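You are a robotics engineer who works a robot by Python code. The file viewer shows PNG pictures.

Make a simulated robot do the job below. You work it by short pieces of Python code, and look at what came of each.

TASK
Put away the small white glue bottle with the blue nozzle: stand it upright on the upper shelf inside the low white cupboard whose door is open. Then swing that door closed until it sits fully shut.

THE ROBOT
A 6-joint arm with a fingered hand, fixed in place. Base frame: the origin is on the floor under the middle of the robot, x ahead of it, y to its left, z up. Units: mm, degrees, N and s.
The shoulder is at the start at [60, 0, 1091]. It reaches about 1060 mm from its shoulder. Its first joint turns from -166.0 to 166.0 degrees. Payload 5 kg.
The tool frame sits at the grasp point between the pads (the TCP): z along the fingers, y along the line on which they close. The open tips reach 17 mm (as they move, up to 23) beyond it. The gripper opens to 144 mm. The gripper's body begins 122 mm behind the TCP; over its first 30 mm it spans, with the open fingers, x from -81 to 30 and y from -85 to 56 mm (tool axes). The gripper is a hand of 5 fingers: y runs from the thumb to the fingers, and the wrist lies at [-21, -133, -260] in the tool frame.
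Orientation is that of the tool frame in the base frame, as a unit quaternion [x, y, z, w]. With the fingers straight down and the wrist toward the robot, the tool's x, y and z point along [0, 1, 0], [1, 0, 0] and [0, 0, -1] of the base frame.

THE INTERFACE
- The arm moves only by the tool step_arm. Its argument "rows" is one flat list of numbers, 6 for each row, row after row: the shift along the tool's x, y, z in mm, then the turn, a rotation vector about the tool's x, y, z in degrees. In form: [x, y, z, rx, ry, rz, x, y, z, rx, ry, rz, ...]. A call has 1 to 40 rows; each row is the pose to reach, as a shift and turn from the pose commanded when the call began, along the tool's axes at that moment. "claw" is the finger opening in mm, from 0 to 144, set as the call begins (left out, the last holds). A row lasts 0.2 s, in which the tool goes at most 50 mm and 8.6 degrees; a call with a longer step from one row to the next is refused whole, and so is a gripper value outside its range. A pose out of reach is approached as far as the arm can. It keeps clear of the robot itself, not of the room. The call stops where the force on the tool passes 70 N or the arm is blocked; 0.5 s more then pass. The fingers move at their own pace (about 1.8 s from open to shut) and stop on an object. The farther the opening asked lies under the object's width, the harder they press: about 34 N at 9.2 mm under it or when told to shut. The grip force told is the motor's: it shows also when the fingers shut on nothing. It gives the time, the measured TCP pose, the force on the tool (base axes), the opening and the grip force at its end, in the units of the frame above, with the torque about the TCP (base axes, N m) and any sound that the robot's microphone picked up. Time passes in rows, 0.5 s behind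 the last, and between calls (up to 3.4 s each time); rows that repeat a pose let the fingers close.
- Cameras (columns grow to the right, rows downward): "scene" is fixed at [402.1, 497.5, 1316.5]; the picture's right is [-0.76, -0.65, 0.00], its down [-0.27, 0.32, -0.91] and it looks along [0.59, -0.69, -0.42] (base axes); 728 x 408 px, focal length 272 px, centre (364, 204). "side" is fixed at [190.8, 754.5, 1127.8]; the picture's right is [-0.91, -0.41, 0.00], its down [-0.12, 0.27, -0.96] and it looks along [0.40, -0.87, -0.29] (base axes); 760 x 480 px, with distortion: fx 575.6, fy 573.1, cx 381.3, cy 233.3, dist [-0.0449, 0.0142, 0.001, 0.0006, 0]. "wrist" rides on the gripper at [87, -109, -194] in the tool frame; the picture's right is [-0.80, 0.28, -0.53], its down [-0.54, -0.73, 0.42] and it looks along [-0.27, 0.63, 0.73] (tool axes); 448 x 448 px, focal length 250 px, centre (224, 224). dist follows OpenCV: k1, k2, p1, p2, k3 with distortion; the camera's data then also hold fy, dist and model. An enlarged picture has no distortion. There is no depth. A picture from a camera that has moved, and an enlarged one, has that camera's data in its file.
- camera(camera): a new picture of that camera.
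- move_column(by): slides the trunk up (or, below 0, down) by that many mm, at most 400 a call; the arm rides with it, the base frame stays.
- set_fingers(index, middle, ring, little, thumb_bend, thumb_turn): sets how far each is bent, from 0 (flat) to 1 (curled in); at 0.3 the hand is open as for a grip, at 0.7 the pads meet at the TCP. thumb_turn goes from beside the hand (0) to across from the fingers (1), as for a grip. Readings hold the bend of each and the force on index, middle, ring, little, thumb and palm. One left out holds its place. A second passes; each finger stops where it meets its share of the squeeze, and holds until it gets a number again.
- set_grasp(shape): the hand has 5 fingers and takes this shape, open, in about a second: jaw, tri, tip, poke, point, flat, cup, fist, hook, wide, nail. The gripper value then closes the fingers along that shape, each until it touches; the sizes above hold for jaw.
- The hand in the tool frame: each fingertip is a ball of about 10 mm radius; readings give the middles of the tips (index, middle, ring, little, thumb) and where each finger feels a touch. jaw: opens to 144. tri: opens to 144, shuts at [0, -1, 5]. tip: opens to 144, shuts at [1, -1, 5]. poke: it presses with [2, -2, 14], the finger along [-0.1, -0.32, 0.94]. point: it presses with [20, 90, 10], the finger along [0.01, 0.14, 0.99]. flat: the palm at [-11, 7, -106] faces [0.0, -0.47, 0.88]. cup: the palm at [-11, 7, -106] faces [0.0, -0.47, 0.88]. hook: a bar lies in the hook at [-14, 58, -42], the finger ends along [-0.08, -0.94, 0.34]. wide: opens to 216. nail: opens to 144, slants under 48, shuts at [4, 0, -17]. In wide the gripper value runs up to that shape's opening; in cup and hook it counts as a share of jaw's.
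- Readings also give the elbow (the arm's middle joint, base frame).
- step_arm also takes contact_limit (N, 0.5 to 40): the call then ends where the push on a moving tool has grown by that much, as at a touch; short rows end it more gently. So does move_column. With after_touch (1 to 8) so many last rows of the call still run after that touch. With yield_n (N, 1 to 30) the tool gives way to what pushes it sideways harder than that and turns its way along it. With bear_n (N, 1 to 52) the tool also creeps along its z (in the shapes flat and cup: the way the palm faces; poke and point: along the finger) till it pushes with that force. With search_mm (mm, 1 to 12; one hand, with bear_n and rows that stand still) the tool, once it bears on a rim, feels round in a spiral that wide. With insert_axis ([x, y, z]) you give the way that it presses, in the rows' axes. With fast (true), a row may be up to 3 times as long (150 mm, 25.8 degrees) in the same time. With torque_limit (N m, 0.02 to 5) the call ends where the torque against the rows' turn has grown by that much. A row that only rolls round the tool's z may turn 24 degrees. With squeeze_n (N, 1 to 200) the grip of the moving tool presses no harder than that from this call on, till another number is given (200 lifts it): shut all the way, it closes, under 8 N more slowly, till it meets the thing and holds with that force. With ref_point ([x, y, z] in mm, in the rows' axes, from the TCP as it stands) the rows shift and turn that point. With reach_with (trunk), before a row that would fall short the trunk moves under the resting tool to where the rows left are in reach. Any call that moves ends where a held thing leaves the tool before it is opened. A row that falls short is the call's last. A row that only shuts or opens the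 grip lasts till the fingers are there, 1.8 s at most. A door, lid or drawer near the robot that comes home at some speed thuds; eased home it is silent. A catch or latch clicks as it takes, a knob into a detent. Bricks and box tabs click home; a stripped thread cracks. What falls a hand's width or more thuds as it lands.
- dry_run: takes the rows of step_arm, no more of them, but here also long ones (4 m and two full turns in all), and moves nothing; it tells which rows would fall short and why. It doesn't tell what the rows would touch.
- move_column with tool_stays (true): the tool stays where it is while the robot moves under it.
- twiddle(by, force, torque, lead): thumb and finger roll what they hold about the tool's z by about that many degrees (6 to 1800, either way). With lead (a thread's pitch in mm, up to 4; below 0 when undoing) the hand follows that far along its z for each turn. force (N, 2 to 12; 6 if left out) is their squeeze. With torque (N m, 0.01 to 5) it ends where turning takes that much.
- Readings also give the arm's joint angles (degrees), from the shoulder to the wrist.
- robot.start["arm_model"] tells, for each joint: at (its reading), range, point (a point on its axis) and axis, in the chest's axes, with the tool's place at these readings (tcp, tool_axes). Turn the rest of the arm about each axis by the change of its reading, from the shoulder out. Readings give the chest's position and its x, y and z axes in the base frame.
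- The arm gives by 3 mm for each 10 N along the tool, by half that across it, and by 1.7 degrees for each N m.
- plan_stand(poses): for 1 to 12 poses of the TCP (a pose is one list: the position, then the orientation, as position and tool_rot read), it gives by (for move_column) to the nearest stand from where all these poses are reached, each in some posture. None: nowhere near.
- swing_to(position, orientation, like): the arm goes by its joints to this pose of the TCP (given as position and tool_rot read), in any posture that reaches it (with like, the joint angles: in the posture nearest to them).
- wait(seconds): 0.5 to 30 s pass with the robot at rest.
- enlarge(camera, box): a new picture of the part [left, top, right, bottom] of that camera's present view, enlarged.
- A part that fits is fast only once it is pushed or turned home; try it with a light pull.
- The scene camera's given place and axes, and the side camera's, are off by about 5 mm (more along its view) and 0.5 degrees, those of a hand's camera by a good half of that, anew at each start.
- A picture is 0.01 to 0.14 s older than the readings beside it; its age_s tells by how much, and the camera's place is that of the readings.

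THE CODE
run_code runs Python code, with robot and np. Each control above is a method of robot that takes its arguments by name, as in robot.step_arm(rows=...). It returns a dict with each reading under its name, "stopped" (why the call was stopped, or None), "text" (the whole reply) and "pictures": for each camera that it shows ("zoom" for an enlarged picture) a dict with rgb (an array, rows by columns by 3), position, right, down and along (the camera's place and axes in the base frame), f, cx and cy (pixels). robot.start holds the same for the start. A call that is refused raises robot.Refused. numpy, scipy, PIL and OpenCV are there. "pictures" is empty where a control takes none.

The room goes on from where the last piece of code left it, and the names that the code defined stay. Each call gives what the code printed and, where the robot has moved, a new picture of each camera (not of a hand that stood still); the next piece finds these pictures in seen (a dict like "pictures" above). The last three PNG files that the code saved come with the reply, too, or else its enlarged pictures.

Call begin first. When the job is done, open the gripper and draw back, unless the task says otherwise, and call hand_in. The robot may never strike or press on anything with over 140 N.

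Request:
begin()

```text
The code runs in /workdir/runs/start0.
time_s: 0.0
position: [285.9, -454.8, 1075.2]
tool_rot: [0.707, 0.707, 0.0, 0.0]
contact_force: [0.1, -0.2, 0.0]
wrist_torque: [0.0, -0.01, 0.01]
gripper_width: 143.6
grip_force: 0.0
shape: jaw
bend: [0.3, 0.3, 0.3, 0.3, 0.3, 0.97]
finger forces: [0.0, 0.1, 0.1, 0.0, 0.0, 0.0]
fingertips: [[8.8, 80.5, 5.0], [-16.0, 81.9, 6.4], [-38.8, 82.5, 0.4], [-61.1, 80.1, -26.6], [-0.3, -83.1, 2.7]]
joint angles: [78.8, 7.6, 0.0, 101.9, 16.7, 80.2, -116.3]
elbow: [76.9, -84.0, 1435.8]
trunk travel left (down, up): [-500.0, 90.0]
chest position: [-0.9, -1.1, 1089.9]
chest axes: [[1.0, -0.0002, 0.0], [0.0002, 1.0, 0.0008], [0.0, -0.0008, 1.0]]
at 0 s; pictures: scene, wrist, side
```

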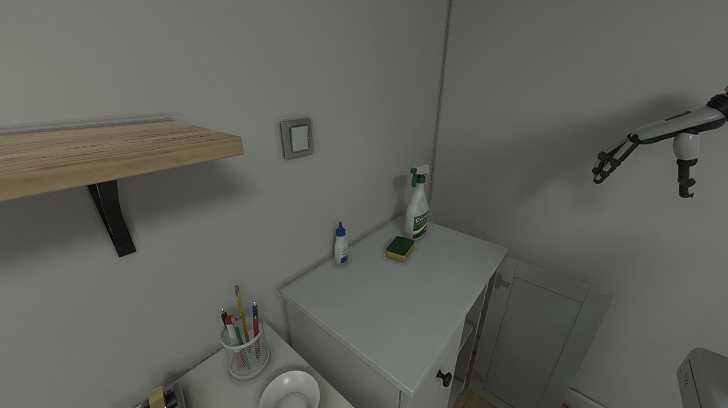

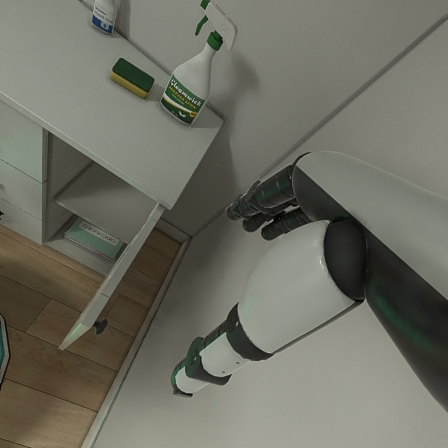

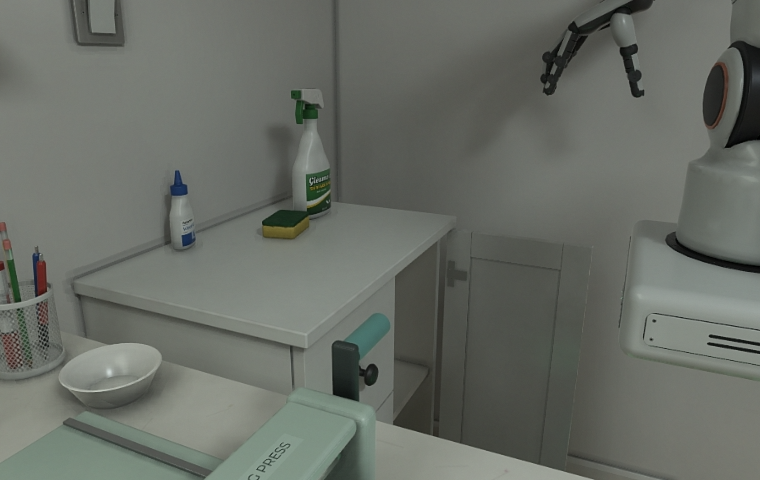

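```python
import json
s=robot.start
for k,v in s.items():
    if k not in('pictures','text'): print(k, v)
for c,p in s['pictures'].items():
    print(c,{k:v for k,v in p.items() if k!='rgb'})
z1=robot.enlarge(camera='side',box=[140,150,260,270])
z2=robot.enlarge(camera='side',box=[340,190,640,480])
z3=robot.enlarge(camera='wrist',box=[0,100,224,360])
```

```text
stopped None
time_s 0.0
position [285.9, -454.8, 1075.2]
tool_rot [0.707, 0.707, 0.0, 0.0]
contact_force [0.1, -0.2, 0.0]
wrist_torque [0.0, -0.01, 0.01]
gripper_width 143.6
grip_force 0.0
shape jaw
bend [0.3, 0.3, 0.3, 0.3, 0.3, 0.97]
finger forces [0.0, 0.1, 0.1, 0.0, 0.0, 0.0]
fingertips [[8.8, 80.5, 5.0], [-16.0, 81.9, 6.4], [-38.8, 82.5, 0.4], [-61.1, 80.1, -26.6], [-0.3, -83.1, 2.7]]
joint angles [78.8, 7.6, 0.0, 101.9, 16.7, 80.2, -116.3]
elbow [76.9, -84.0, 1435.8]
trunk travel left (down, up) [-500.0, 90.0]
chest position [-0.9, -1.1, 1089.9]
chest axes [[1.0, -0.0002, 0.0], [0.0002, 1.0, 0.0008], [0.0, -0.0008, 1.0]]
arm_model {'at': [78.83, 7.63, 0.0, 101.92, 16.75, 80.25, -116.28], 'range': [[-164.0, 164.0], [-84.0, 118.0], [0.0, 0.0], [2.0, 147.0], [-164.0, 164.0], [-164.0, 164.0], [-172.0, 172.0]], 'point': [[60.0, 0.8, -171.4], [60.0, 0.9, 0.2], [62.7, -12.8, 105.4], [76.6, -82.9, 345.7], [103.1, -217.2, 338.8], [154.0, -475.2, 245.7], [196.2, -475.2, 189.7]], 'axis': [[0.0, -0.0008, -1.0], [0.9811, 0.1937, -0.0002], [0.0, 0.0, 0.0], [0.9811, 0.1937, -0.0002], [0.1825, -0.9248, -0.3338], [0.921, -0.3837, 0.0681], [0.6018, -0.0008, -0.7987]], 'slides': [False, False, False, False, False, False, False], 'tcp': [287.4, -454.1, -14.6], 'tool_axes': [[0.0003, 1.0, -0.0008], [1.0, -0.0003, 0.0], [0.0, -0.0008, -1.0]]}
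scene {'position': array([ 402.1,  497.5, 1316.5]), 'right': array([-0.7573, -0.653 ,  0.    ]), 'down': array([-0.2729,  0.3164, -0.9085]), 'along': array([ 0.5933, -0.6881, -0.4178]), 'f': 272.0, 'cx': 364.0, 'cy': 204.0, 'age_s': 0.107}
wrist {'position': array([ 178.5, -368.8, 1269.9]), 'right': array([ 0.285 , -0.7966,  0.533 ]), 'down': array([-0.7262, -0.5424, -0.4223]), 'along': array([ 0.6256, -0.2668, -0.7332]), 'f': 250.1, 'cx': 224.0, 'cy': 224.0, 'age_s': 0.077}
side {'position': array([ 190.8,  754.5, 1127.8]), 'right': array([-0.9098, -0.415 ,  0.    ]), 'down': array([-0.121 ,  0.2652, -0.9566]), 'along': array([ 0.397 , -0.8703, -0.2915]), 'f': 575.6, 'cx': 381.3, 'cy': 233.3, 'fy': 573.1, 'dist': array([-0.0449,  0.0142,  0.001 ,  0.0006,  0.    ]), 'model': 'radial', 'age_s': 0.082}
at 0 s; pictures: 002_zoom.png, 003_zoom.png, 004_zoom.png
```

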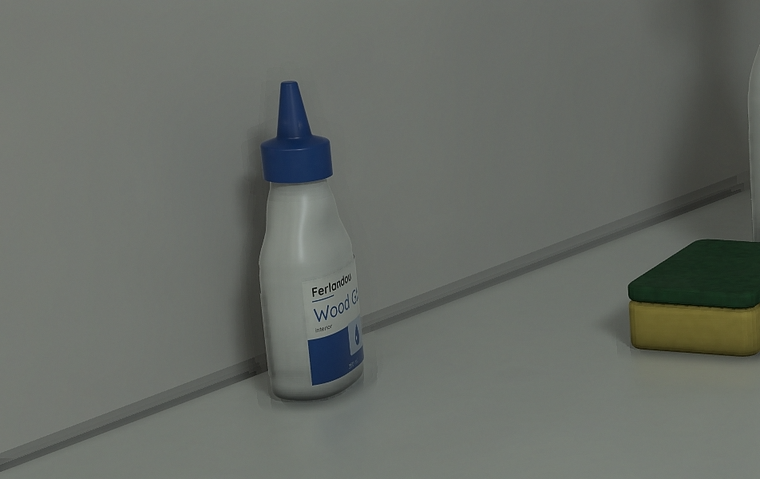

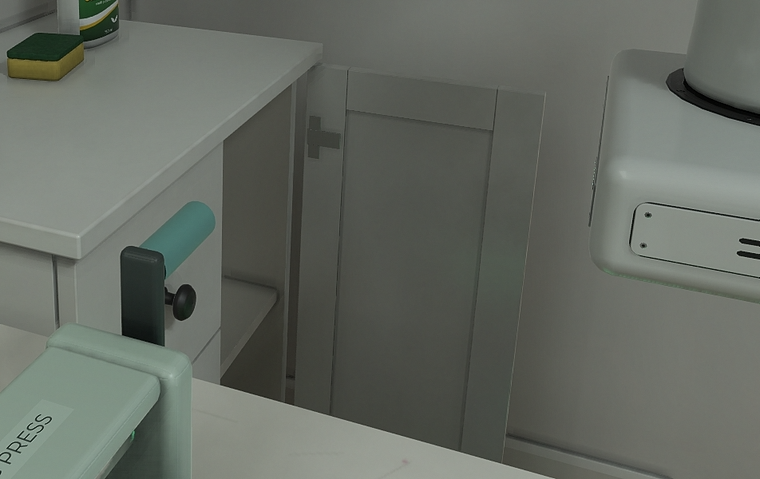

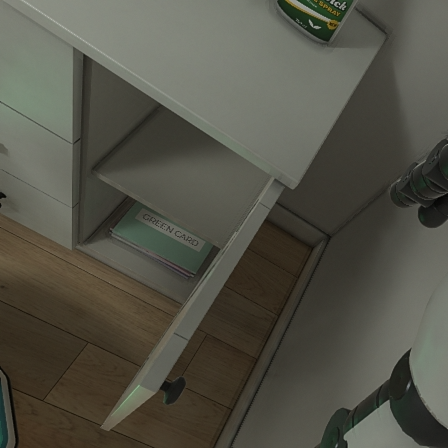

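```python
import cv2
from PIL import Image
from scipy.spatial.transform import Rotation as Rot
np.set_printoptions(precision=1,suppress=True,linewidth=150)
P0=s['pictures']
def ray(p,u,v):
    f=p['f'];fy=p.get('fy',f)
    if 'dist' in p and p['dist'] is not None:
        K=np.array([[f,0,p['cx']],[0,fy,p['cy']],[0,0,1]])
        x,y=cv2.undistortPoints(np.array([[[u,v]]],float),K,np.array(p['dist']))[0,0]
    else: x=(u-p['cx'])/f;y=(v-p['cy'])/fy
    d=np.array(p['along'])+x*np.array(p['right'])+y*np.array(p['down'])
    return np.array(p['position'],float),d/np.linalg.norm(d)
def proj(p,X):
    d=np.array(X,float)-p['position']
    x=d@p['right'];y=d@p['down'];z=d@p['along']
    f=p['f'];fy=p.get('fy',f)
    x/=z;y/=z
    if 'dist' in p and p['dist'] is not None:
        k1,k2,p1,p2,k3=p['dist'];r2=x*x+y*y;rr=1+k1*r2+k2*r2*r2+k3*r2**3
        x,y=x*rr+2*p1*x*y+p2*(r2+2*x*x),y*rr+p1*(r2+2*y*y)+2*p2*x*y
    return np.array([p['cx']+f*x,p['cy']+fy*y])
def tri(*obs):
    A=np.zeros((3,3));b=np.zeros(3);R=[]
    for p,u,v in obs:
        o,d=ray(p,u,v);M=np.eye(3)-np.outer(d,d);A+=M;b+=M@o;R.append((o,M))
    X=np.linalg.solve(A,b)
    return X,[round(float(np.linalg.norm(M@(X-o))),1) for o,M in R]
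def onplane(p,u,v,ax,val):
    o,d=ray(p,u,v);t=(val-o[ax])/d[ax];return o+t*d
S,W,D=P0['scene'],P0['wrist'],P0['side']
print('top front far corner',tri((S,508,248),(W,171,206),(D,456,216)))
print('top front near corner',tri((S,411,391),(D,307,335)))
print('top back near',tri((S,279,289),(D,72,282)))
print('bottle tip',tri((S,340,222),(D,177.5,170)))
print('bottle base',tri((S,342,262),(D,183,246),(W,102,29)))
print('door top free',tri((S,613,294),(D,592,247),(W,60,348)))
print('door top hinge',tri((S,506,257),(D,453,229),(W,162,206)))
z4=robot.enlarge(camera='scene',box=[420,230,640,408])
z5=robot.enlarge(camera='wrist',box=[20,110,180,270])
z6=robot.enlarge(camera='wrist',box=[40,0,240,140])
```

```text
top front far corner (array([ 538.3, -402.5,  799.7]), [0.6, 3.2, 3.8])
top front near corner (array([538.6, 210. , 801.7]), [1.0, 1.0])
top back near (array([945.7, 219.2, 806.6]), [2.8, 2.8])
bottle tip (array([896.1,  30.7, 949.8]), [1.5, 1.5])
bottle base (array([914. ,  14.9, 803.2]), [8.1, 5.8, 3.3])
door top free (array([ 241.9, -377.5,  778.8]), [19.3, 15.0, 33.7])
door top hinge (array([ 537.9, -385.6,  775.5]), [4.2, 4.1, 1.1])
at 0 s; pictures: 005_zoom.png, 006_zoom.png, 007_zoom.png
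```

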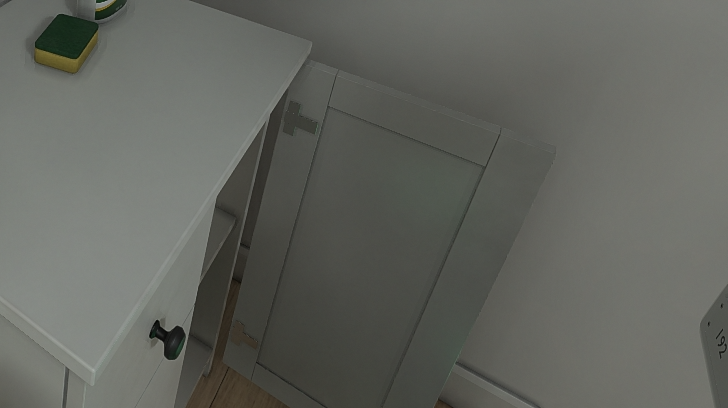

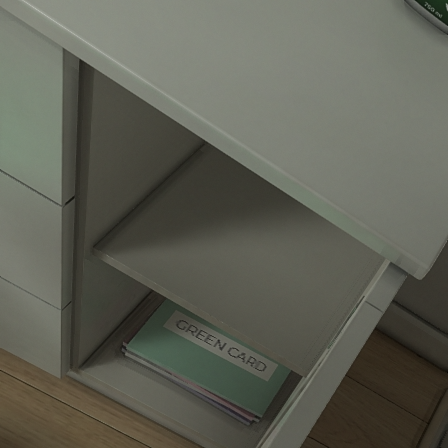

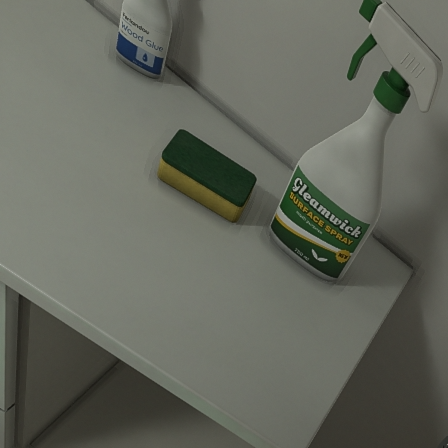

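```python
Z=lambda z:z['pictures']['zoom']
a=Z(z5); b=Z(z2); c=Z(z4); e=Z(z3)
print({k:v for k,v in a.items() if k!='rgb'})
print('floor-level left of opening x=555',onplane(a,70,372,0,555))
print('left top opening',onplane(a,80,60,0,560))
print('shelf front left', onplane(a,93,248,0,575), onplane(a,93,248,1,-95))
print('shelf front right',tri((b,277,291),(c,235,219)))
print('drawer right edge top',onplane(a,63,50,0,545),onplane(b,222,143,0,545))
print('door free top',tri((b,545,93),(c,556,148)))
print('door top hinge',tri((b,322,65),(c,312,62)))
for uv in [(138,388),(156,393),(102,427),(112,431),(258,200),(270,208)]:
    print(uv,onplane(e,*uv,2,778))
print('knob',onplane(e,175,390,2,690))
f=Z(z6)
print('bottle',onplane(f,117,55,2,803),onplane(f,160,79,2,803))
print('sponge',onplane(f,160,178,2,801),onplane(f,236,223,2,801))
print('spray',onplane(f,272,240,2,801),onplane(f,335,281,2,801))
print('back corner',onplane(f,413,268,2,801))
print('bottle tip',tri((Z(z1),289,82),(S,340,222)))
print('room corner floor',onplane(W,190,238,2,0),onplane(W,85,446,2,0))
```

```text
{'position': array([ 178.5, -368.8, 1269.9]), 'right': array([ 0.3, -0.8,  0.5]), 'down': array([-0.7, -0.5, -0.4]), 'along': array([ 0.6, -0.3, -0.7]), 'f': 700.3, 'cx': 571.2, 'cy': 319.2, 'age_s': 0.077}
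floor-level left of opening x=555 [555.  -99.5  93.3]
left top opening [560.  -98.1 747.6]
shelf front left [ 575.  -107.8  441.9] [594.4 -95.  401.3]
shelf front right (array([ 578.2, -356.7,  446.9]), [1.3, 1.3])
drawer right edge top [545.  -95.8 767. ] [545.  -74.5 775.8]
door free top (array([ 257.2, -391.9,  774.4]), [0.4, 0.4])
door top hinge (array([ 530.1, -373.2,  781.5]), [1.7, 1.7])
(138, 388) [ 246.7 -380.1  778. ]
(156, 393) [ 249.2 -396.6  778. ]
(102, 427) [ 208.3 -372.7  778. ]
(112, 431) [ 208.5 -381.8  778. ]
(258, 200) [ 494.5 -376.1  778. ]
(270, 208) [ 493.9 -394.3  778. ]
knob [ 272.4 -417.8  690. ]
bottle [905.6  34.9 803. ] [924.3 -11.2 803. ]
sponge [ 768.3 -108.1  801. ] [ 787.7 -196.6  801. ]
spray [ 804.6 -238.4  801. ] [ 817.6 -327.2  801. ]
back corner [ 961.8 -403.8  801. ]
bottle tip (array([897.7,  29.6, 948.8]), [1.9, 1.9])
room corner floor [1014.9 -658.     0. ] [  18.1 -645.1    0. ]
at 0 s; pictures: none, as the robot has not moved
```

```python
from scipy.optimize import least_squares
AM=s['arm_model']; q0=np.array(AM['at']); PT=np.array(AM['point']); AX=np.array(AM['axis']); RG=np.array(AM['range'])
T0=np.array(AM['tcp']); R0=np.array(AM['tool_axes']).T
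def fk(q,cz=1089.9):
    R=np.eye(3);t=np.zeros(3);pts=[]
    for i in range(7):
        pts.append(R@PT[i]+t)
        if i==2: continue
        Ri=Rot.from_rotvec(AX[i]/np.linalg.norm(AX[i])*np.radians(q[i]-q0[i])).as_matrix()
        t=t+R@(PT[i]-Ri@PT[i]);R=R@Ri
    c=np.array([-0.9,-1.1,cz])
    return R@T0+t+c,R@R0,np.array(pts)+c
IDX=[0,1,3,4,5,6]
def ik(p,R,qi,cz=1089.9):
    def f(x):
        q=np.zeros(7);q[IDX]=x;pp,RR,_=fk(q,cz)
        return np.r_[pp-p,300*Rot.from_matrix(RR@R.T).as_rotvec()]
    r=least_squares(f,np.clip(np.array(qi)[IDX],RG[IDX,0]+.01,RG[IDX,1]-.01),bounds=(RG[IDX,0],RG[IDX,1]))
    q=np.zeros(7);q[IDX]=r.x;return q,np.linalg.norm(r.fun)
def ori(a,p,roll=0):
    a,p=np.radians([a,p]);z=np.array([np.cos(p)*np.cos(a),np.cos(p)*np.sin(a),-np.sin(p)]);y=np.array([np.sin(a),-np.cos(a),0]);x=np.cross(y,z)
    return np.c_[x,y,z]@Rot.from_euler('z',roll,degrees=True).as_matrix()
def allik(p,R,cz):
    out=[]
    rng=np.random.default_rng(0)
    for k in range(14):
        qi=np.array([-np.degrees(np.arctan2(p[1],p[0])),30,0,80,rng.uniform(-160,160),rng.uniform(-100,100),rng.uniform(-170,170)])
        q,e=ik(np.array(p,float),R,qi,cz)
        if e<1 and not any(np.abs(q-o).max()<2 for o in out): out.append(q)
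    return out
for name,p,R,cz in [('pick',[900,25,875],ori(0,30),1090),('pick',[900,25,875],ori(15,30),1090),('look',[700,0,1000],ori(10,30),1090),('place',[660,-230,520],ori(15,30),700),('place',[660,-230,520],ori(15,30),600),('pre',[450,-230,560],ori(15,30),700),('pre',[450,-230,900],ori(15,30),1090)]:
    print(name,p,cz)
    for q in allik(p,R,cz): print('   ',q,'elbow',fk(q,cz)[2][3],'wrist',fk(q,cz)[2][5])
```

```text
pick [900, 25, 875] 1090
    [-14.7  55.7   0.   80.8  98.1 -58.2  38.3] elbow [ 363.1   79.7 1257.3] wrist [663.9 158.4 986.8]
pick [900, 25, 875] 1090
    [  -9.1   50.9    0.    90.5 -134.2   45.  -155.8] elbow [ 354.5   47.5 1282.9] wrist [637.5  92.8 986.7]
    [ -9.1  50.9   0.   90.5  69.2 -45.   47.6] elbow [ 354.5   47.5 1283. ] wrist [637.5  92.7 986.8]
look [700, 0, 1000] 1090
    [ -13.2   14.4    0.   130.2 -129.2   52.5 -157.9] elbow [ 181.5   28.9 1423.1] wrist [ 444.4   90.4 1111.7]
    [-13.2  14.4   0.  130.2  78.5 -52.5  49.8] elbow [ 181.5   28.9 1423.2] wrist [ 444.4   90.4 1111.8]
place [660, -230, 520] 700
    [ 25.6  26.2   0.  132.8  14.5 -52.9  84.7] elbow [ 231.5  -82.5 1000.5] wrist [ 397.5 -162.2  631.7]
place [660, -230, 520] 600
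    [ 25.6  10.5   0.  133.6   9.8 -35.4  79.5] elbow [151.8 -44.3 941. ] wrist [ 397.5 -162.2  631.7]
pre [450, -230, 560] 700
pre [450, -230, 900] 1090
at 0 s; pictures: none, as the robot has not moved
```

```python
print('box corner',tri((S,692,352),(D,637,224)))
print('wall shelf corner',onplane(S,242,137,0,760),onplane(S,172,119,0,960))
HP=np.array([[x,y,z] for x in(-82,34) for y in(-94,103) for z in(-184,16)]+[[87,-109,-194]],float)
qa=q0.copy()
ql,e=ik(np.array([680,-20,1020.]),ori(10,35),[-13,14,0,130,78,-52,50]);print(ql,e)
for t in np.linspace(0,1,11):
    q=qa+(ql-qa)*t;p,R,pts=fk(q);H=HP@R.T+p
    print(round(t,1),p,'min',H.min(0),'max',H.max(0),'wrist',pts[5])
```

```text
box corner (array([186.9, -94.4, 904.8]), [3.5, 3.5])
wall shelf corner [ 760.   328.2 1247.1] [ 960.   347.6 1254.9]
[-10.9   7.3   0.  131.7  85.1 -46.2  34.3] 5.894381691034726e-13
0.0 [ 286.5 -455.2 1075.3] min [ 177.5 -537.2 1059.3] max [ 389.5 -368.  1269.2] wrist [ 153.1 -476.3 1335.6]
0.1 [ 366.2 -436.7 1059. ] min [ 258.4 -535.7 1038. ] max [ 472.9 -343.6 1253.2] wrist [ 224.2 -450.3 1315.2]
0.2 [ 443.2 -406.8 1045.7] min [ 318.4 -524.3 1017.3] max [ 552.2 -309.6 1240. ] wrist [ 289.1 -413.  1295.1]
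0.3 [ 513.9 -367.  1035.1] min [ 371.  -502.7  997.6] max [ 623.3 -268.1 1230.7] wrist [ 345.8 -365.9 1275.4]
0.4 [ 575.4 -319.7 1026.8] min [ 414.6 -471.3  979.8] max [ 682.7 -221.4 1224. ] wrist [ 392.8 -310.6 1256.1]
0.5 [ 625.6 -267.6 1020.5] min [ 448.6 -430.9  964.7] max [ 728.  -171.6 1217.5] wrist [ 428.9 -249.2 1237.3]
0.6 [ 662.9 -213.5 1015.8] min [ 472.3 -382.8  952.7] max [ 757.7 -118.  1213.6] wrist [ 453.4 -183.9 1218.9]
0.7 [ 686.6 -159.9 1012.8] min [ 485.8 -328.7  944.3] max [ 771.7  -60.3 1210.3] wrist [ 465.9 -116.9 1201.2]
0.8 [ 696.7 -109.  1012. ] min [ 489.2 -271.   939.6] max [ 770.5   -8.  1207.3] wrist [ 466.6  -50.5 1184.1]
0.9 [ 694.   -62.2 1014. ] min [ 483.2 -212.4  939.2] max [ 755.8   38.2 1204.6] wrist [ 455.9   13.2 1167.6]
1.0 [ 680.  -20. 1020.] min [ 468.9 -155.8  943.7] max [ 730.    78.2 1202.5] wrist [ 434.9   72.2 1151.9]
at 0 s; pictures: none, as the robot has not moved
```

```python
last={}
def rep(r,full=False):
    global last; last=r
    print('t',r['time_s'],'pos',r['position'],'F',r['contact_force'],'w',r['gripper_width'],'grip',r['grip_force'],'stop',r['stopped'],'q',r['joint angles'],'cz',r['chest position'][2])
    if full: print(r['text'])
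    return r
def swing(p,R,like):
    return rep(robot.swing_to(position=[float(v) for v in p],orientation=[float(v) for v in Rot.from_matrix(R).as_quat()],like=[float(v) for v in like]))
pl=np.array([630,-20,1050.]);Rl=ori(10,40)
ql,e=ik(pl,Rl,ql);print(ql,e)
r=swing(pl,Rl,ql);print(r['text'])
```

```text
[-12.4  -4.    0.  135.9 101.  -45.1  14.8] 4.561863398731557e-13
t 5.0 pos [631.2, -20.3, 1049.6] F [-0.5, 0.2, 0.9] w 144.0 grip 0.0 stop None q [-12.4, -4.0, 0.0, 136.0, 100.6, -45.1, 14.9] cz 1091.2
time_s: 5.0
position: [631.2, -20.3, 1049.6]
tool_rot: [0.903, 0.081, 0.421, -0.037]
contact_force: [-0.5, 0.2, 0.9]
wrist_torque: [-0.02, -0.03, 0.03]
gripper_width: 144.0
grip_force: 0.0
shape: jaw
bend: [0.3, 0.3, 0.3, 0.3, 0.3, 0.97]
finger forces: [0.0, 0.0, 0.0, 0.1, 0.0, 0.0]
fingertips: [[8.8, 80.5, 5.0], [-16.0, 81.9, 6.4], [-38.8, 82.5, 0.4], [-61.6, 79.7, -27.7], [-0.3, -83.1, 2.7]]
joint angles: [-12.4, -4.0, 0.0, 136.0, 100.6, -45.1, 14.9]
elbow: [76.5, 3.3, 1445.5]
trunk travel left (down, up): [-500.0, 90.0]
chest position: [0.0, 1.2, 1091.2]
chest axes: [[1.0, 0.0, -0.0005], [0.0, 1.0, -0.0005], [0.0005, 0.0005, 1.0]]
at 5 s; pictures: scene, wrist, side
```

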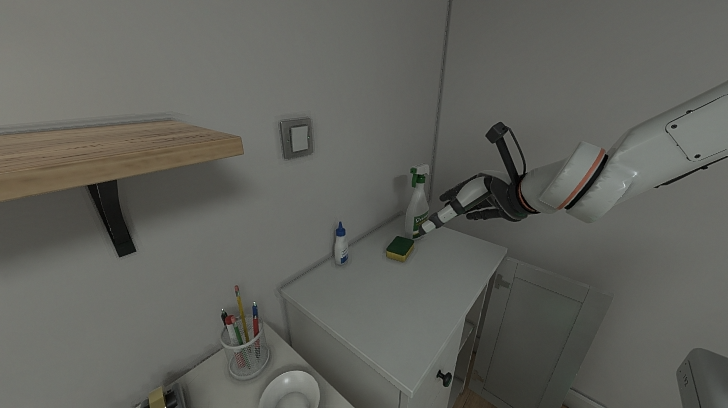

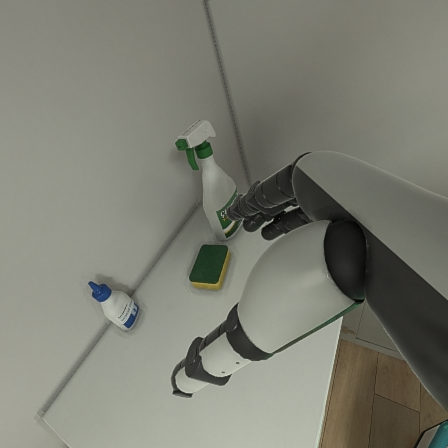

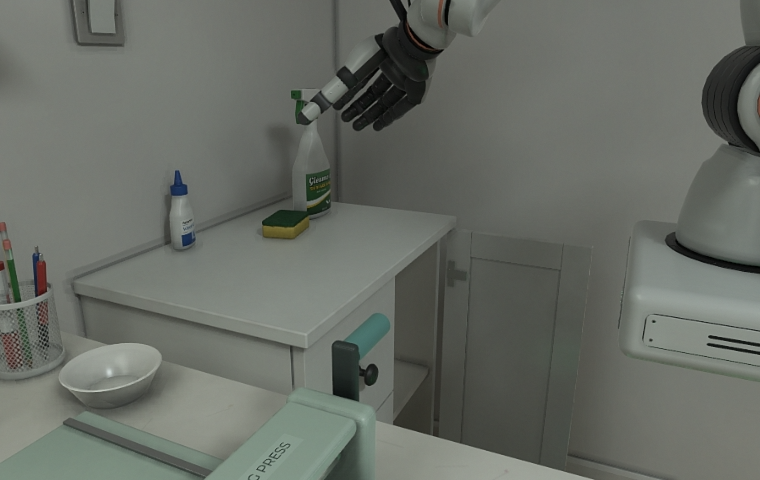

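```python
def pose(r=None):
    r=r or last
    return np.array(r['position'],float),Rot.from_quat(r['tool_rot']).as_matrix()
def mkrows(way,step=30,astep=5,start=None):
    p0,R0_=start or pose(); rows=[]; pa,Ra=p0,R0_
    for pb,Rb in way:
        pb=np.array(pb,float); Rb=Ra if Rb is None else Rb
        rv=Rot.from_matrix(Ra.T@Rb).as_rotvec()
        n=max(1,int(np.ceil(max(np.linalg.norm(pb-pa)/step,np.degrees(np.linalg.norm(rv))/astep))))
        for k in range(1,n+1):
            p=pa+(pb-pa)*k/n;R=Ra@Rot.from_rotvec(rv*k/n).as_matrix()
            rows+=list(R0_.T@(p-p0))+list(np.degrees(Rot.from_matrix(R0_.T@R).as_rotvec()))
        pa,Ra=pb,Rb
    return [float(v) for v in rows]
def move(p,R=None,step=30,astep=5,**kw):
    return rep(robot.step_arm(rows=mkrows([(p,R)],step,astep),**kw))
W1=seen['wrist']
zb1=Z(robot.enlarge(camera='wrist',box=[75,265,155,345]))
zb2=Z(robot.enlarge(camera='scene',box=[290,210,400,272]))
zb3=Z(robot.enlarge(camera='side',box=[115,165,255,255]))
```

```text
at 5 s; pictures: 010_zoom.png, 011_zoom.png, 012_zoom.png
```

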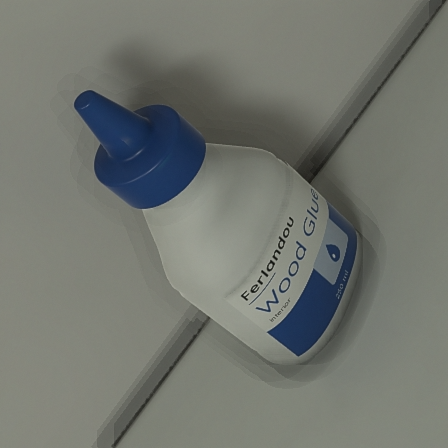

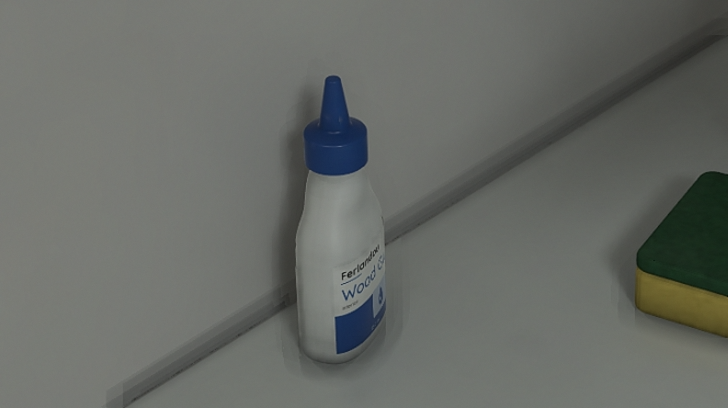

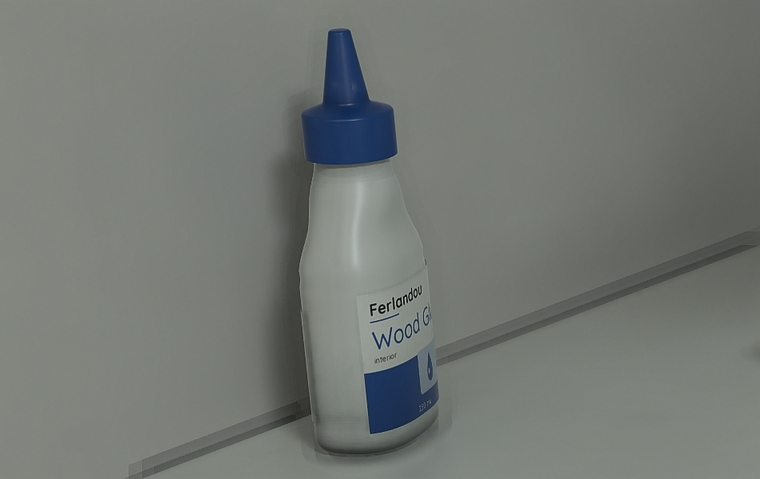

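```python
tip,err=tri((zb1,86,98),(zb2,332.5,78),(zb3,339,30));print(tip,err)
print('drop',tri((zb1,334,252),(zb2,382,296),(zb3,430,368)))
print('label LL',tri((zb1,298,357),(zb2,337,354),(zb3,370,434)))
print('label UL blue',tri((zb1,267,331),(zb2,334,318),(zb3,364,373)))
print('label top L',tri((zb1,224,298),(zb2,333,266),(zb3,357,295)))
print('label right',tri((zb1,330,202),(f,165,58)), onplane(zb1,330,202,2,833))
def width(p,l,r_,C):
    out=[]
    for uv in (l,r_):
        o,d=ray(p,*uv); n=np.array([-d[1],d[0]]);n/=np.linalg.norm(n)
        t=((C[:2]-o[:2])@d[:2])/(d[:2]@d[:2])
        out.append((round(float((o[:2]-C[:2])@n),1),round(float(o[2]+t*d[2]),1)))
    print(out,'az',np.degrees(np.arctan2(d[1],d[0])))
width(zb1,(173,288),(272,152),tip);width(zb1,(258,353),(350,222),tip)
width(zb2,(296,245),(385,235),tip);width(zb3,(300,270),(425,250),tip)
width(zb3,(302,115),(395,108),tip);width(zb3,(306,160),(397,152),tip)
print(onplane(zb3,370,455,2,801),onplane(zb2,335,364,2,801),onplane(zb1,341,325,2,801))
print('wall line',onplane(zb1,115,447,2,801),onplane(zb1,445,10,2,801))
print('top back near corner',tri((W1,41,414),(S,279,289),(D,72,282)))
```

```text
[916.9   9.  939.7] [2.5, 5.2, 5.0]
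drop (array([902.5,  -2.9, 822.5]), [2.7, 5.2, 5.3])
label LL (array([899.3,  30.9, 809.6]), [2.6, 4.9, 5.3])
label UL blue (array([899.7,  30.7, 830.1]), [2.8, 5.3, 5.4])
label top L (array([899.4,  30.5, 857.4]), [2.4, 4.5, 4.9])
label right (array([906.8, -18.7, 838.2]), [2.3, 2.3]) [908.9 -18.5 833. ]
[(24.0, 859.3), (-27.3, 869.6)] az -12.845037431027835
[(24.1, 805.8), (-28.3, 816.1)] az -12.988458929900572
[(19.4, 846.7), (-22.2, 849.6)] az -45.2955578979849
[(22.8, 864.5), (-17.2, 867.8)] az -46.7059144628404
[(16.9, 916.7), (-12.2, 916.9)] az -46.430160061565
[(17.2, 901.6), (-11.5, 902.0)] az -46.38804102600747
[914.3  21.7 801. ] [896.3  33.4 801. ] [898.2  11.8 801. ]
wall line [953.7  80.2 801. ] [ 951.6 -117.1  801. ]
top back near corner (array([960.6, 209.6, 797.6]), [2.4, 5.4, 4.0])
at 5 s; pictures: none, as the robot has not moved
```

```python
Rg=ori(9,40); G=np.array([915,8,857.])
pp=G-100*Rg[:,2]
print(pp)
print(robot.dry_run(rows=mkrows([(pp,Rg),(G,Rg)]))['text'])
r=move(pp,Rg,step=25,claw=110)
print(r['fingertips'])
W2=r['pictures']['wrist']
print(proj(W2,[917,8,870]))
u,v=proj(W2,[917,8,870])
zc1=Z(robot.enlarge(camera='wrist',box=[int(u-70),int(v-70),int(u+70),int(v+70)]))
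zc2=Z(robot.enlarge(camera='side',box=[120,110,360,262]))
```

```text
[839.3  -4.  921.3]
every row is in reach
fingertips at the last pose, as now bent (base frame): [[936.0, -71.0, 861.0], [921.0, -74.0, 841.0], [902.0, -78.0, 827.0], [867.0, -81.0, 828.0], [903.0, 90.0, 856.0]]
t 8.1 pos [838.5, -3.8, 921.1] F [0.1, 0.3, -0.2] w 111.0 grip 0.0 stop None q [-9.8, 37.3, 0.0, 99.6, 93.3, -44.1, 22.7] cz 1090.0
[[8.9, 63.9, 5.4], [-15.1, 64.8, 6.6], [-38.8, 66.2, -0.1], [-60.5, 66.8, -20.6], [-0.1, -65.6, 5.2]]
Traceback (most recent call last):
  File "code9", line 8, in <module>
    W2=r['pictures']['wrist']
       ~~~~~~~~~~~~~^^^^^^^^^
KeyError: 'wrist'
at 8 s; pictures: scene, wrist, side
```

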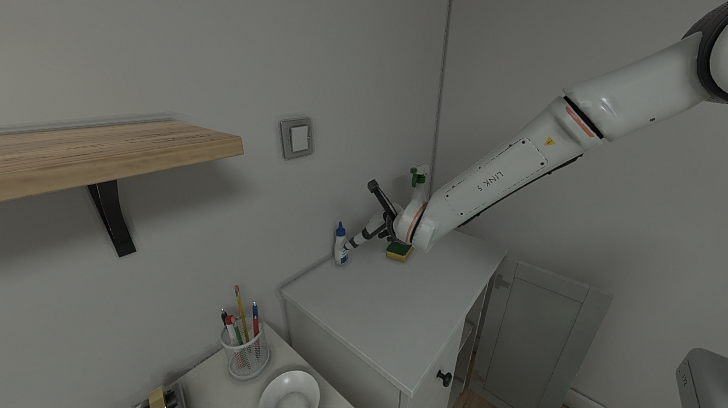

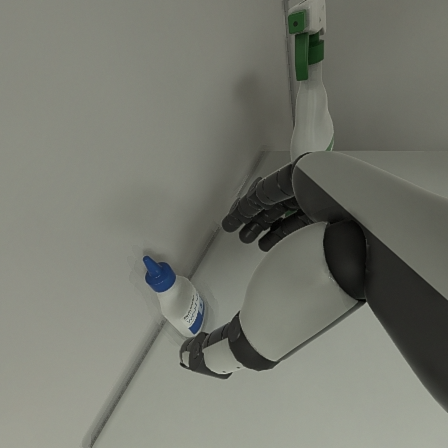

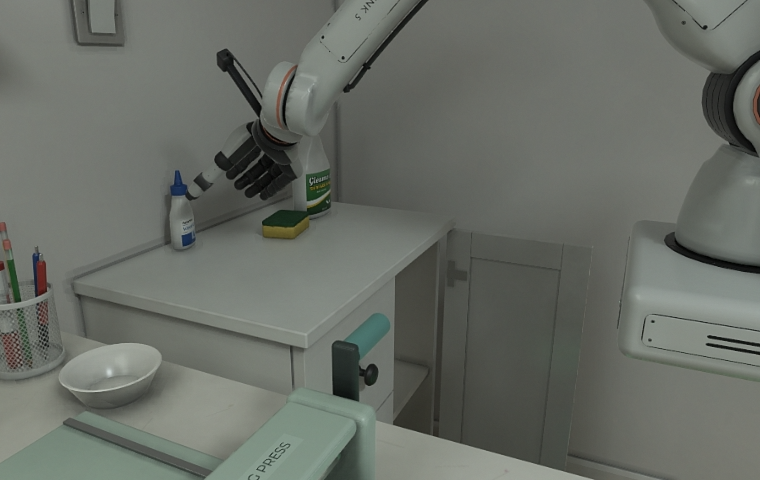

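```python
W2=seen['wrist']
u,v=proj(W2,[917,8,870]);print(u,v)
zc1=Z(robot.enlarge(camera='wrist',box=[122,245,222,345]))
zc2=Z(robot.enlarge(camera='side',box=[120,110,360,262]))
print(proj(zc1,tip),proj(zc1,[902.5,-2.9,822.5]))
```

```text
172.2094902005334 291.97690496198385
[98.  60.3] [347.  271.7]
at 8 s; pictures: 016_zoom.png, 017_zoom.png
```

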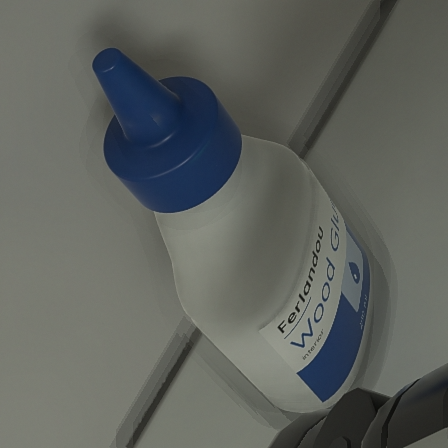

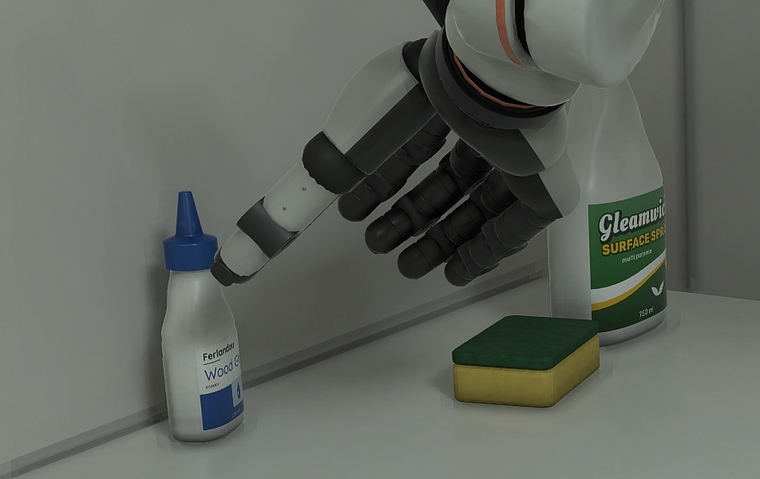

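```python
print('tip ww',tri((zb1,86,98),(zc1,106,60)))
print('tip all',tri((zb1,86,98),(zc1,106,60),(zb3,339,30)))
print('tip near+side',tri((zc1,106,60),(zb3,339,30)))
print('drop',tri((zb1,334,252),(zc1,355,272),(f,145,57)), tri((zc1,355,272),(zb3,430,368)))
print('label LL',tri((zb1,298,357),(zc1,323,403),(f,117,52)),tri((zc1,323,403),(zb3,370,434)))
print('label top L',tri((zb1,224,298),(zc1,258,329)),tri((zc1,258,329),(zb3,357,295)))
p,R=pose()
for t_ in last['fingertips']: print(R@np.array(t_)+p, proj(zc2,R@np.array(t_)+p), proj(W2,R@np.array(t_)+p))
C=np.array([917,8,0.])
width(zc1,(180,298),(296,150),C);width(zc1,(110,172),(214,97),C)
for z in (801,803): print(onplane(zc1,368,325,2,z),onplane(zb1,341,325,2,z))
```

```text
tip ww (array([917.8,   6.8, 938.2]), [1.0, 1.0])
tip all (array([916.8,   8.4, 941.4]), [2.1, 2.5, 4.0])
tip near+side (array([915. ,  10.9, 943.1]), [3.1, 3.1])
drop (array([895.7,  -2.7, 830.4]), [1.5, 1.6, 0.7]) (array([900.5,  -0.4, 826.8]), [3.4, 3.4])
label LL (array([895.6,  29.8, 812.7]), [1.2, 1.2, 0.0]) (array([897.7,  33. , 813.4]), [3.4, 3.4])
label top L (array([897.2,  29.1, 858.5]), [1.0, 1.0]) (array([898.1,  32.2, 860.8]), [3.1, 3.1])
[858.2 -65.4 924.3] [363.9 211. ] [228.8 224.4]
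[843.9 -68.5 905.1] [389.5 244.4] [245.1 235.7]
[824.  -73.  891.3] [423.9 269.2] [264.8 243.4]
[794.8 -78.2 888. ] [471.1 277.8] [291.6 246.4]
[832.2  61.6 917.8] [247.9 271.5] [193.6 349.3]
[(23.1, 857.5), (-24.3, 873.4)] az -30.70304003113216
[(14.8, 910.0), (-15.0, 907.6)] az -28.08805269095642
[899.8   3.3 801. ] [898.2  11.8 801. ]
[898.7   3.8 803. ] [896.5  12.1 803. ]
at 8 s; pictures: none, as the robot has not moved
```

```python
G=np.array([912,7,857.])
r=move(G,Rg,step=10,claw=96,contact_limit=4)
print(r['finger forces'],r['fingertips'])
zc1=Z(robot.enlarge(camera='wrist',box=[110,170,290,350]))
zc2=Z(robot.enlarge(camera='side',box=[120,140,320,266]))
zc3=Z(robot.enlarge(camera='scene',box=[300,205,420,272]))
```

```text
t 12.5 pos [911.4, 5.7, 857.7] F [1.0, 0.2, 0.4] w 97.4 grip 0.0 stop None q [-9.5, 53.5, 0.0, 81.0, 95.8, -44.0, 18.8] cz 1090.0
[0.1, 0.1, 0.1, 0.1, 0.1, 0.0] [[7.4, 58.7, 7.5], [-14.4, 57.9, 6.1], [-38.4, 58.5, -0.4], [-60.2, 59.9, -17.9], [0.1, -58.2, 5.7]]
at 13 s; pictures: scene, wrist, side, 019_zoom.png, 020_zoom.png, 021_zoom.png
```

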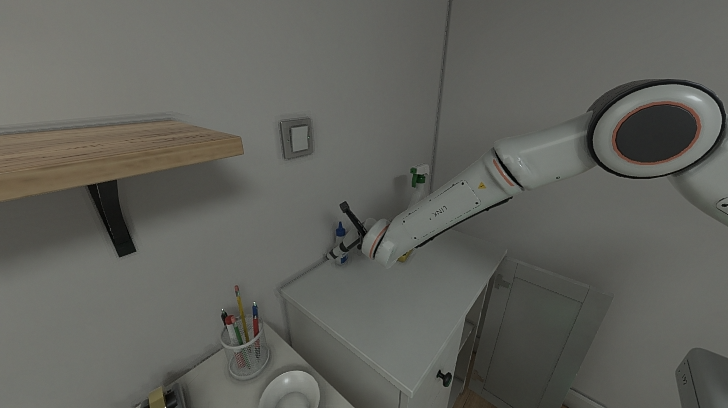

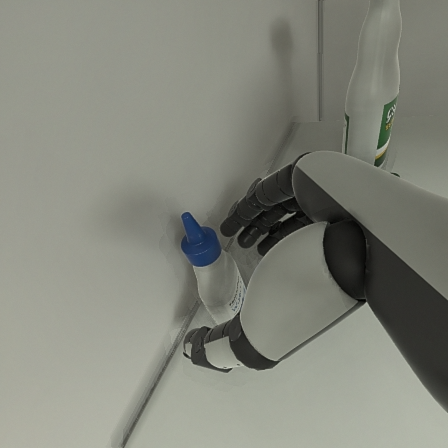

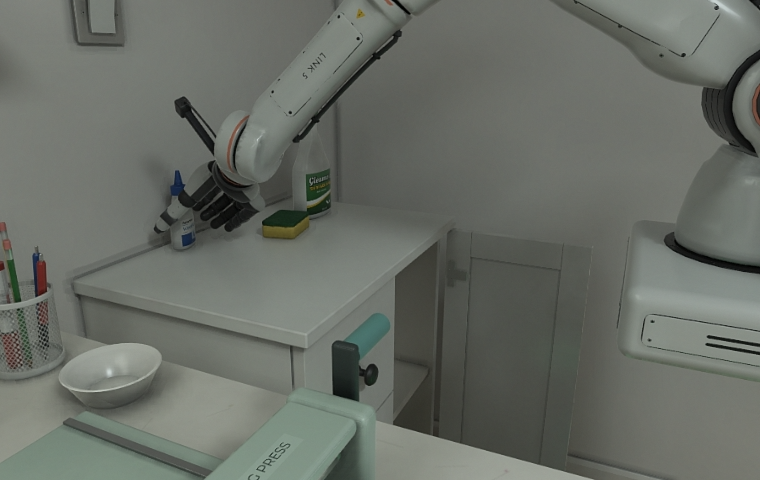

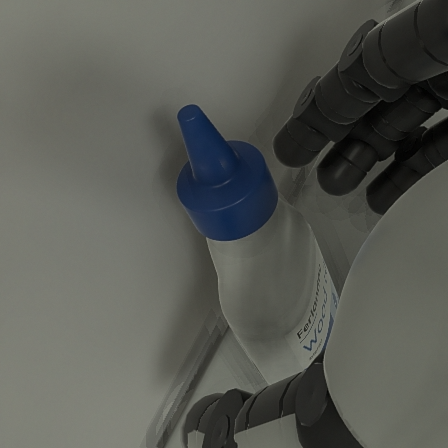

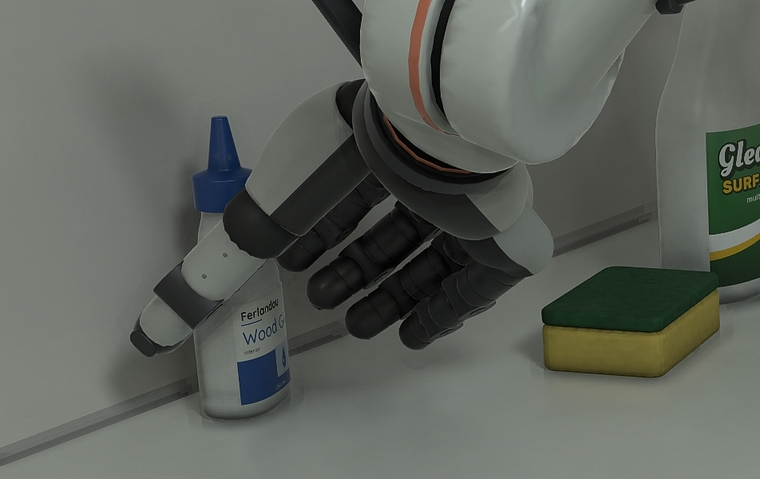

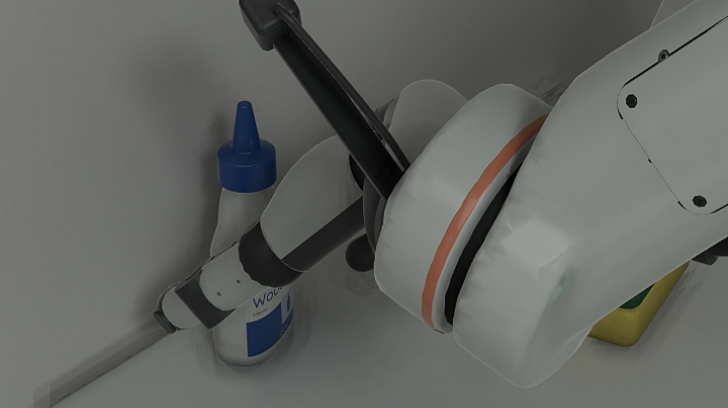

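```python
print('tip',tri((zb1,86,98),(zc1,189,113)),tri((zc1,189,113),(zc2,219,117)), onplane(zc1,189,113,2,940))
p,R=pose()
for t_ in last['fingertips']: print(R@np.array(t_)+p, proj(zc2,R@np.array(t_)+p), proj(zc1,R@np.array(t_)+p))
print(proj(zc2,p),proj(zc1,p), proj(zc2,[915,7,857]),proj(zc2,[915,7,940]))
```

```text
tip (array([917.4,   6.5, 938.9]), [0.7, 0.7]) (array([913. ,  13.3, 944.5]), [2.5, 2.5]) [915.3   8.1 940. ]
[930.7 -50.7 858.7] [308.3 263.5] [297.1 147.9]
[915.7 -52.3 842.9] [337.1 296.6] [336.8 174.2]
[895.6 -56.  828.7] [376.6 326.8] [386.9 195.9]
[868.7 -61.6 823.3] [428.3 340.7] [450.7 205.2]
[906.9  63.9 853.9] [174.5 337.7] [219.  424.5]
[258.2 297.1] [280.8 265.9] [250.4 298.4] [232.4 124.6]
at 13 s; pictures: none, as the robot has not moved
```

```python
r=move([911.7,7.3,856],Rg,step=5,claw=70)
r=rep(robot.step_arm(rows=[0.]*6*8,claw=0,squeeze_n=14),True)
zc1=Z(robot.enlarge(camera='wrist',box=[110,170,290,350]))
zc2=Z(robot.enlarge(camera='side',box=[120,140,320,266]))
```

```text
t 13.2 pos [912.8, 6.7, 857.2] F [-0.2, 0.6, 0.0] w 76.1 grip 0.9 stop None q [-9.6, 53.8, 0.0, 80.9, 95.2, -43.9, 19.8] cz 1090.0
t 15.7 pos [912.8, 6.7, 857.4] F [-0.4, -0.2, -0.1] w 42.6 grip 13.9 stop None q [-9.6, 53.8, 0.0, 80.9, 95.2, -43.9, 19.7] cz 1090.0
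time_s: 15.7
position: [912.8, 6.7, 857.4]
tool_rot: [0.902, 0.07, 0.424, -0.033]
contact_force: [-0.4, -0.2, -0.1]
mean force: [0.1, -0.2, 0.05]
wrist_torque: [0.0, -0.01, 0.01]
gripper_width: 42.6
grip_force: 13.9
shape: jaw
bend: [0.58, 0.58, 0.63, 0.63, 0.57, 1.0]
finger forces: [9.6, 3.9, 0.1, 0.0, 13.6, 0.0]
fingertips: [[7.5, 31.2, 6.2], [-15.4, 31.3, 4.7], [-39.1, 24.1, 0.8], [-60.1, 26.3, -17.4], [0.3, -36.0, 4.0]]
touch: [[6.9, 23.5, 4.4], [-14.2, 23.5, 6.8], -, -, [-0.8, -27.6, 3.9]]
joint angles: [-9.6, 53.8, 0.0, 80.9, 95.2, -43.9, 19.7]
elbow: [362.3, 52.1, 1264.9]
joints allow a turn about the tool's z of: [50.0, -270.0]
trunk travel left (down, up): [-500.0, 90.0]
chest position: [2.5, -0.2, 1090.0]
chest axes: [[1.0, 0.0, -0.0018], [0.0, 1.0, -0.0006], [0.0018, 0.0006, 1.0]]
at 16 s; pictures: scene, wrist, side, 025_zoom.png, 026_zoom.png
```

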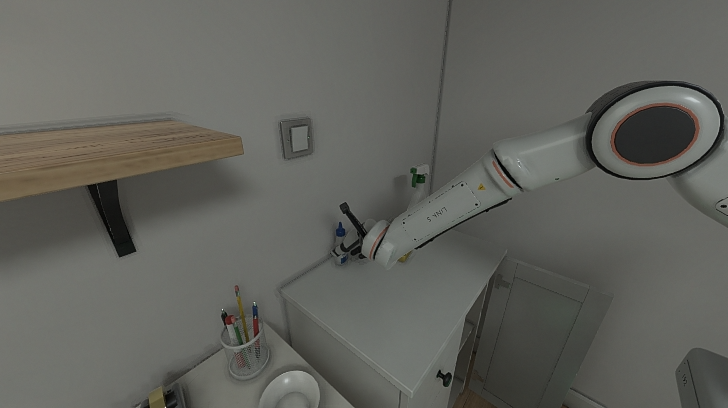

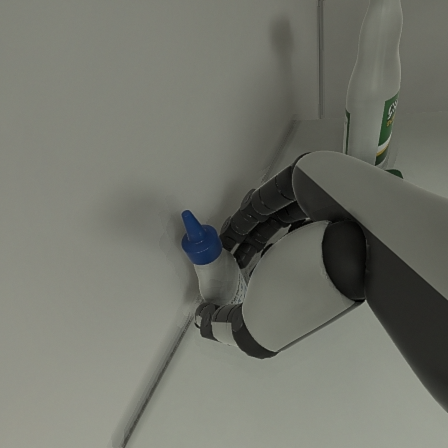

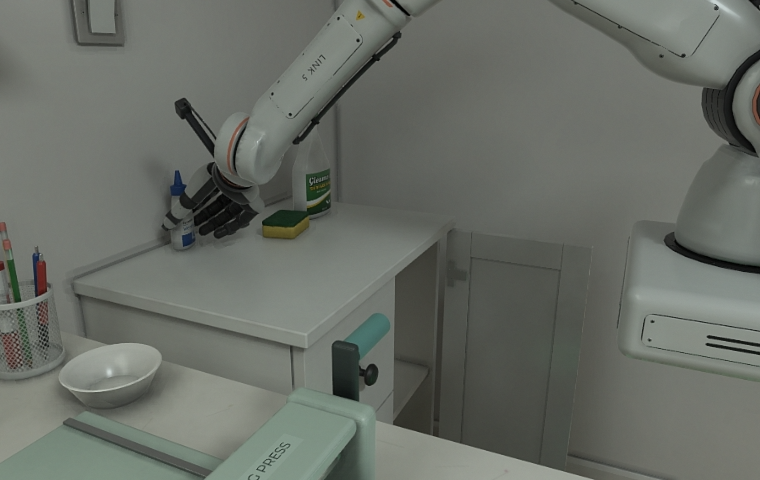

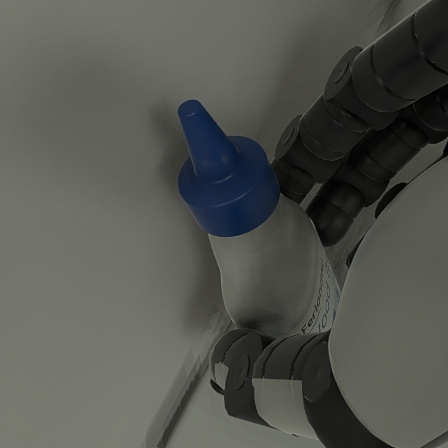

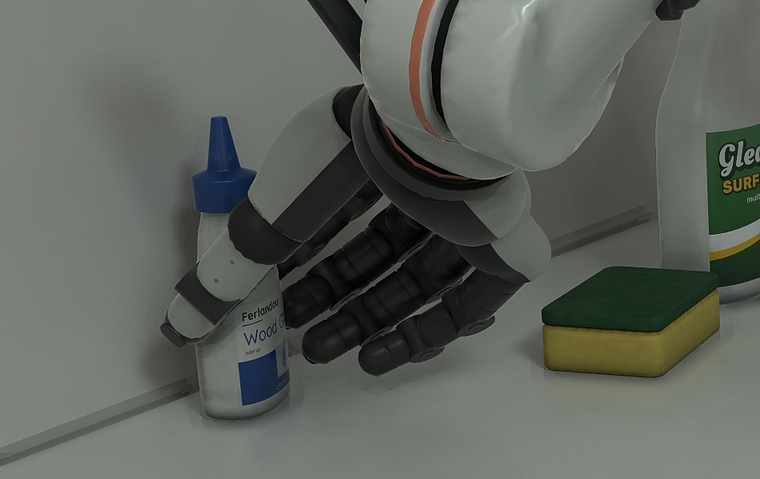

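```python
Gp,GR=pose()
r=move(Gp+[-5,0,40],GR,step=8)
r=rep(robot.wait(seconds=1),True)
zd1=Z(robot.enlarge(camera='wrist',box=[110,170,290,350]))
zd2=Z(robot.enlarge(camera='side',box=[120,130,320,256]))
```

```text
t 17.3 pos [907.6, 7.4, 897.3] F [-0.1, -0.1, -1.4] w 42.5 grip 13.5 stop None q [-9.7, 48.8, 0.0, 83.4, 98.6, -43.8, 15.6] cz 1089.9
t 18.3 pos [907.8, 7.5, 897.3] F [-0.1, -0.5, -0.9] w 42.5 grip 13.6 stop None q [-9.8, 48.9, 0.0, 83.4, 98.5, -43.8, 15.7] cz 1089.9
time_s: 18.3
position: [907.8, 7.5, 897.3]
tool_rot: [0.902, 0.07, 0.424, -0.033]
contact_force: [-0.1, -0.5, -0.9]
mean force: [-0.18, 0.09, -1.22]
wrist_torque: [0.01, -0.03, 0.0]
gripper_width: 42.5
grip_force: 13.6
shape: jaw
bend: [0.58, 0.58, 0.63, 0.63, 0.56, 1.0]
finger forces: [9.8, 3.8, 0.0, 0.1, 13.8, 0.0]
fingertips: [[7.5, 31.2, 6.2], [-15.4, 31.3, 4.7], [-39.1, 24.1, 0.8], [-60.1, 26.3, -17.4], [0.3, -36.0, 4.0]]
touch: [[6.8, 23.9, 4.4], [-13.5, 23.8, 7.7], -, -, [-0.5, -28.2, 3.6]]
joint angles: [-9.8, 48.9, 0.0, 83.4, 98.5, -43.8, 15.7]
elbow: [347.5, 49.8, 1294.4]
trunk travel left (down, up): [-500.0, 90.0]
chest position: [2.6, -0.2, 1089.9]
chest axes: [[1.0, 0.0, -0.0018], [0.0, 1.0, -0.0006], [0.0018, 0.0006, 1.0]]
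at 18 s; pictures: scene, wrist, side, 030_zoom.png, 031_zoom.png
```

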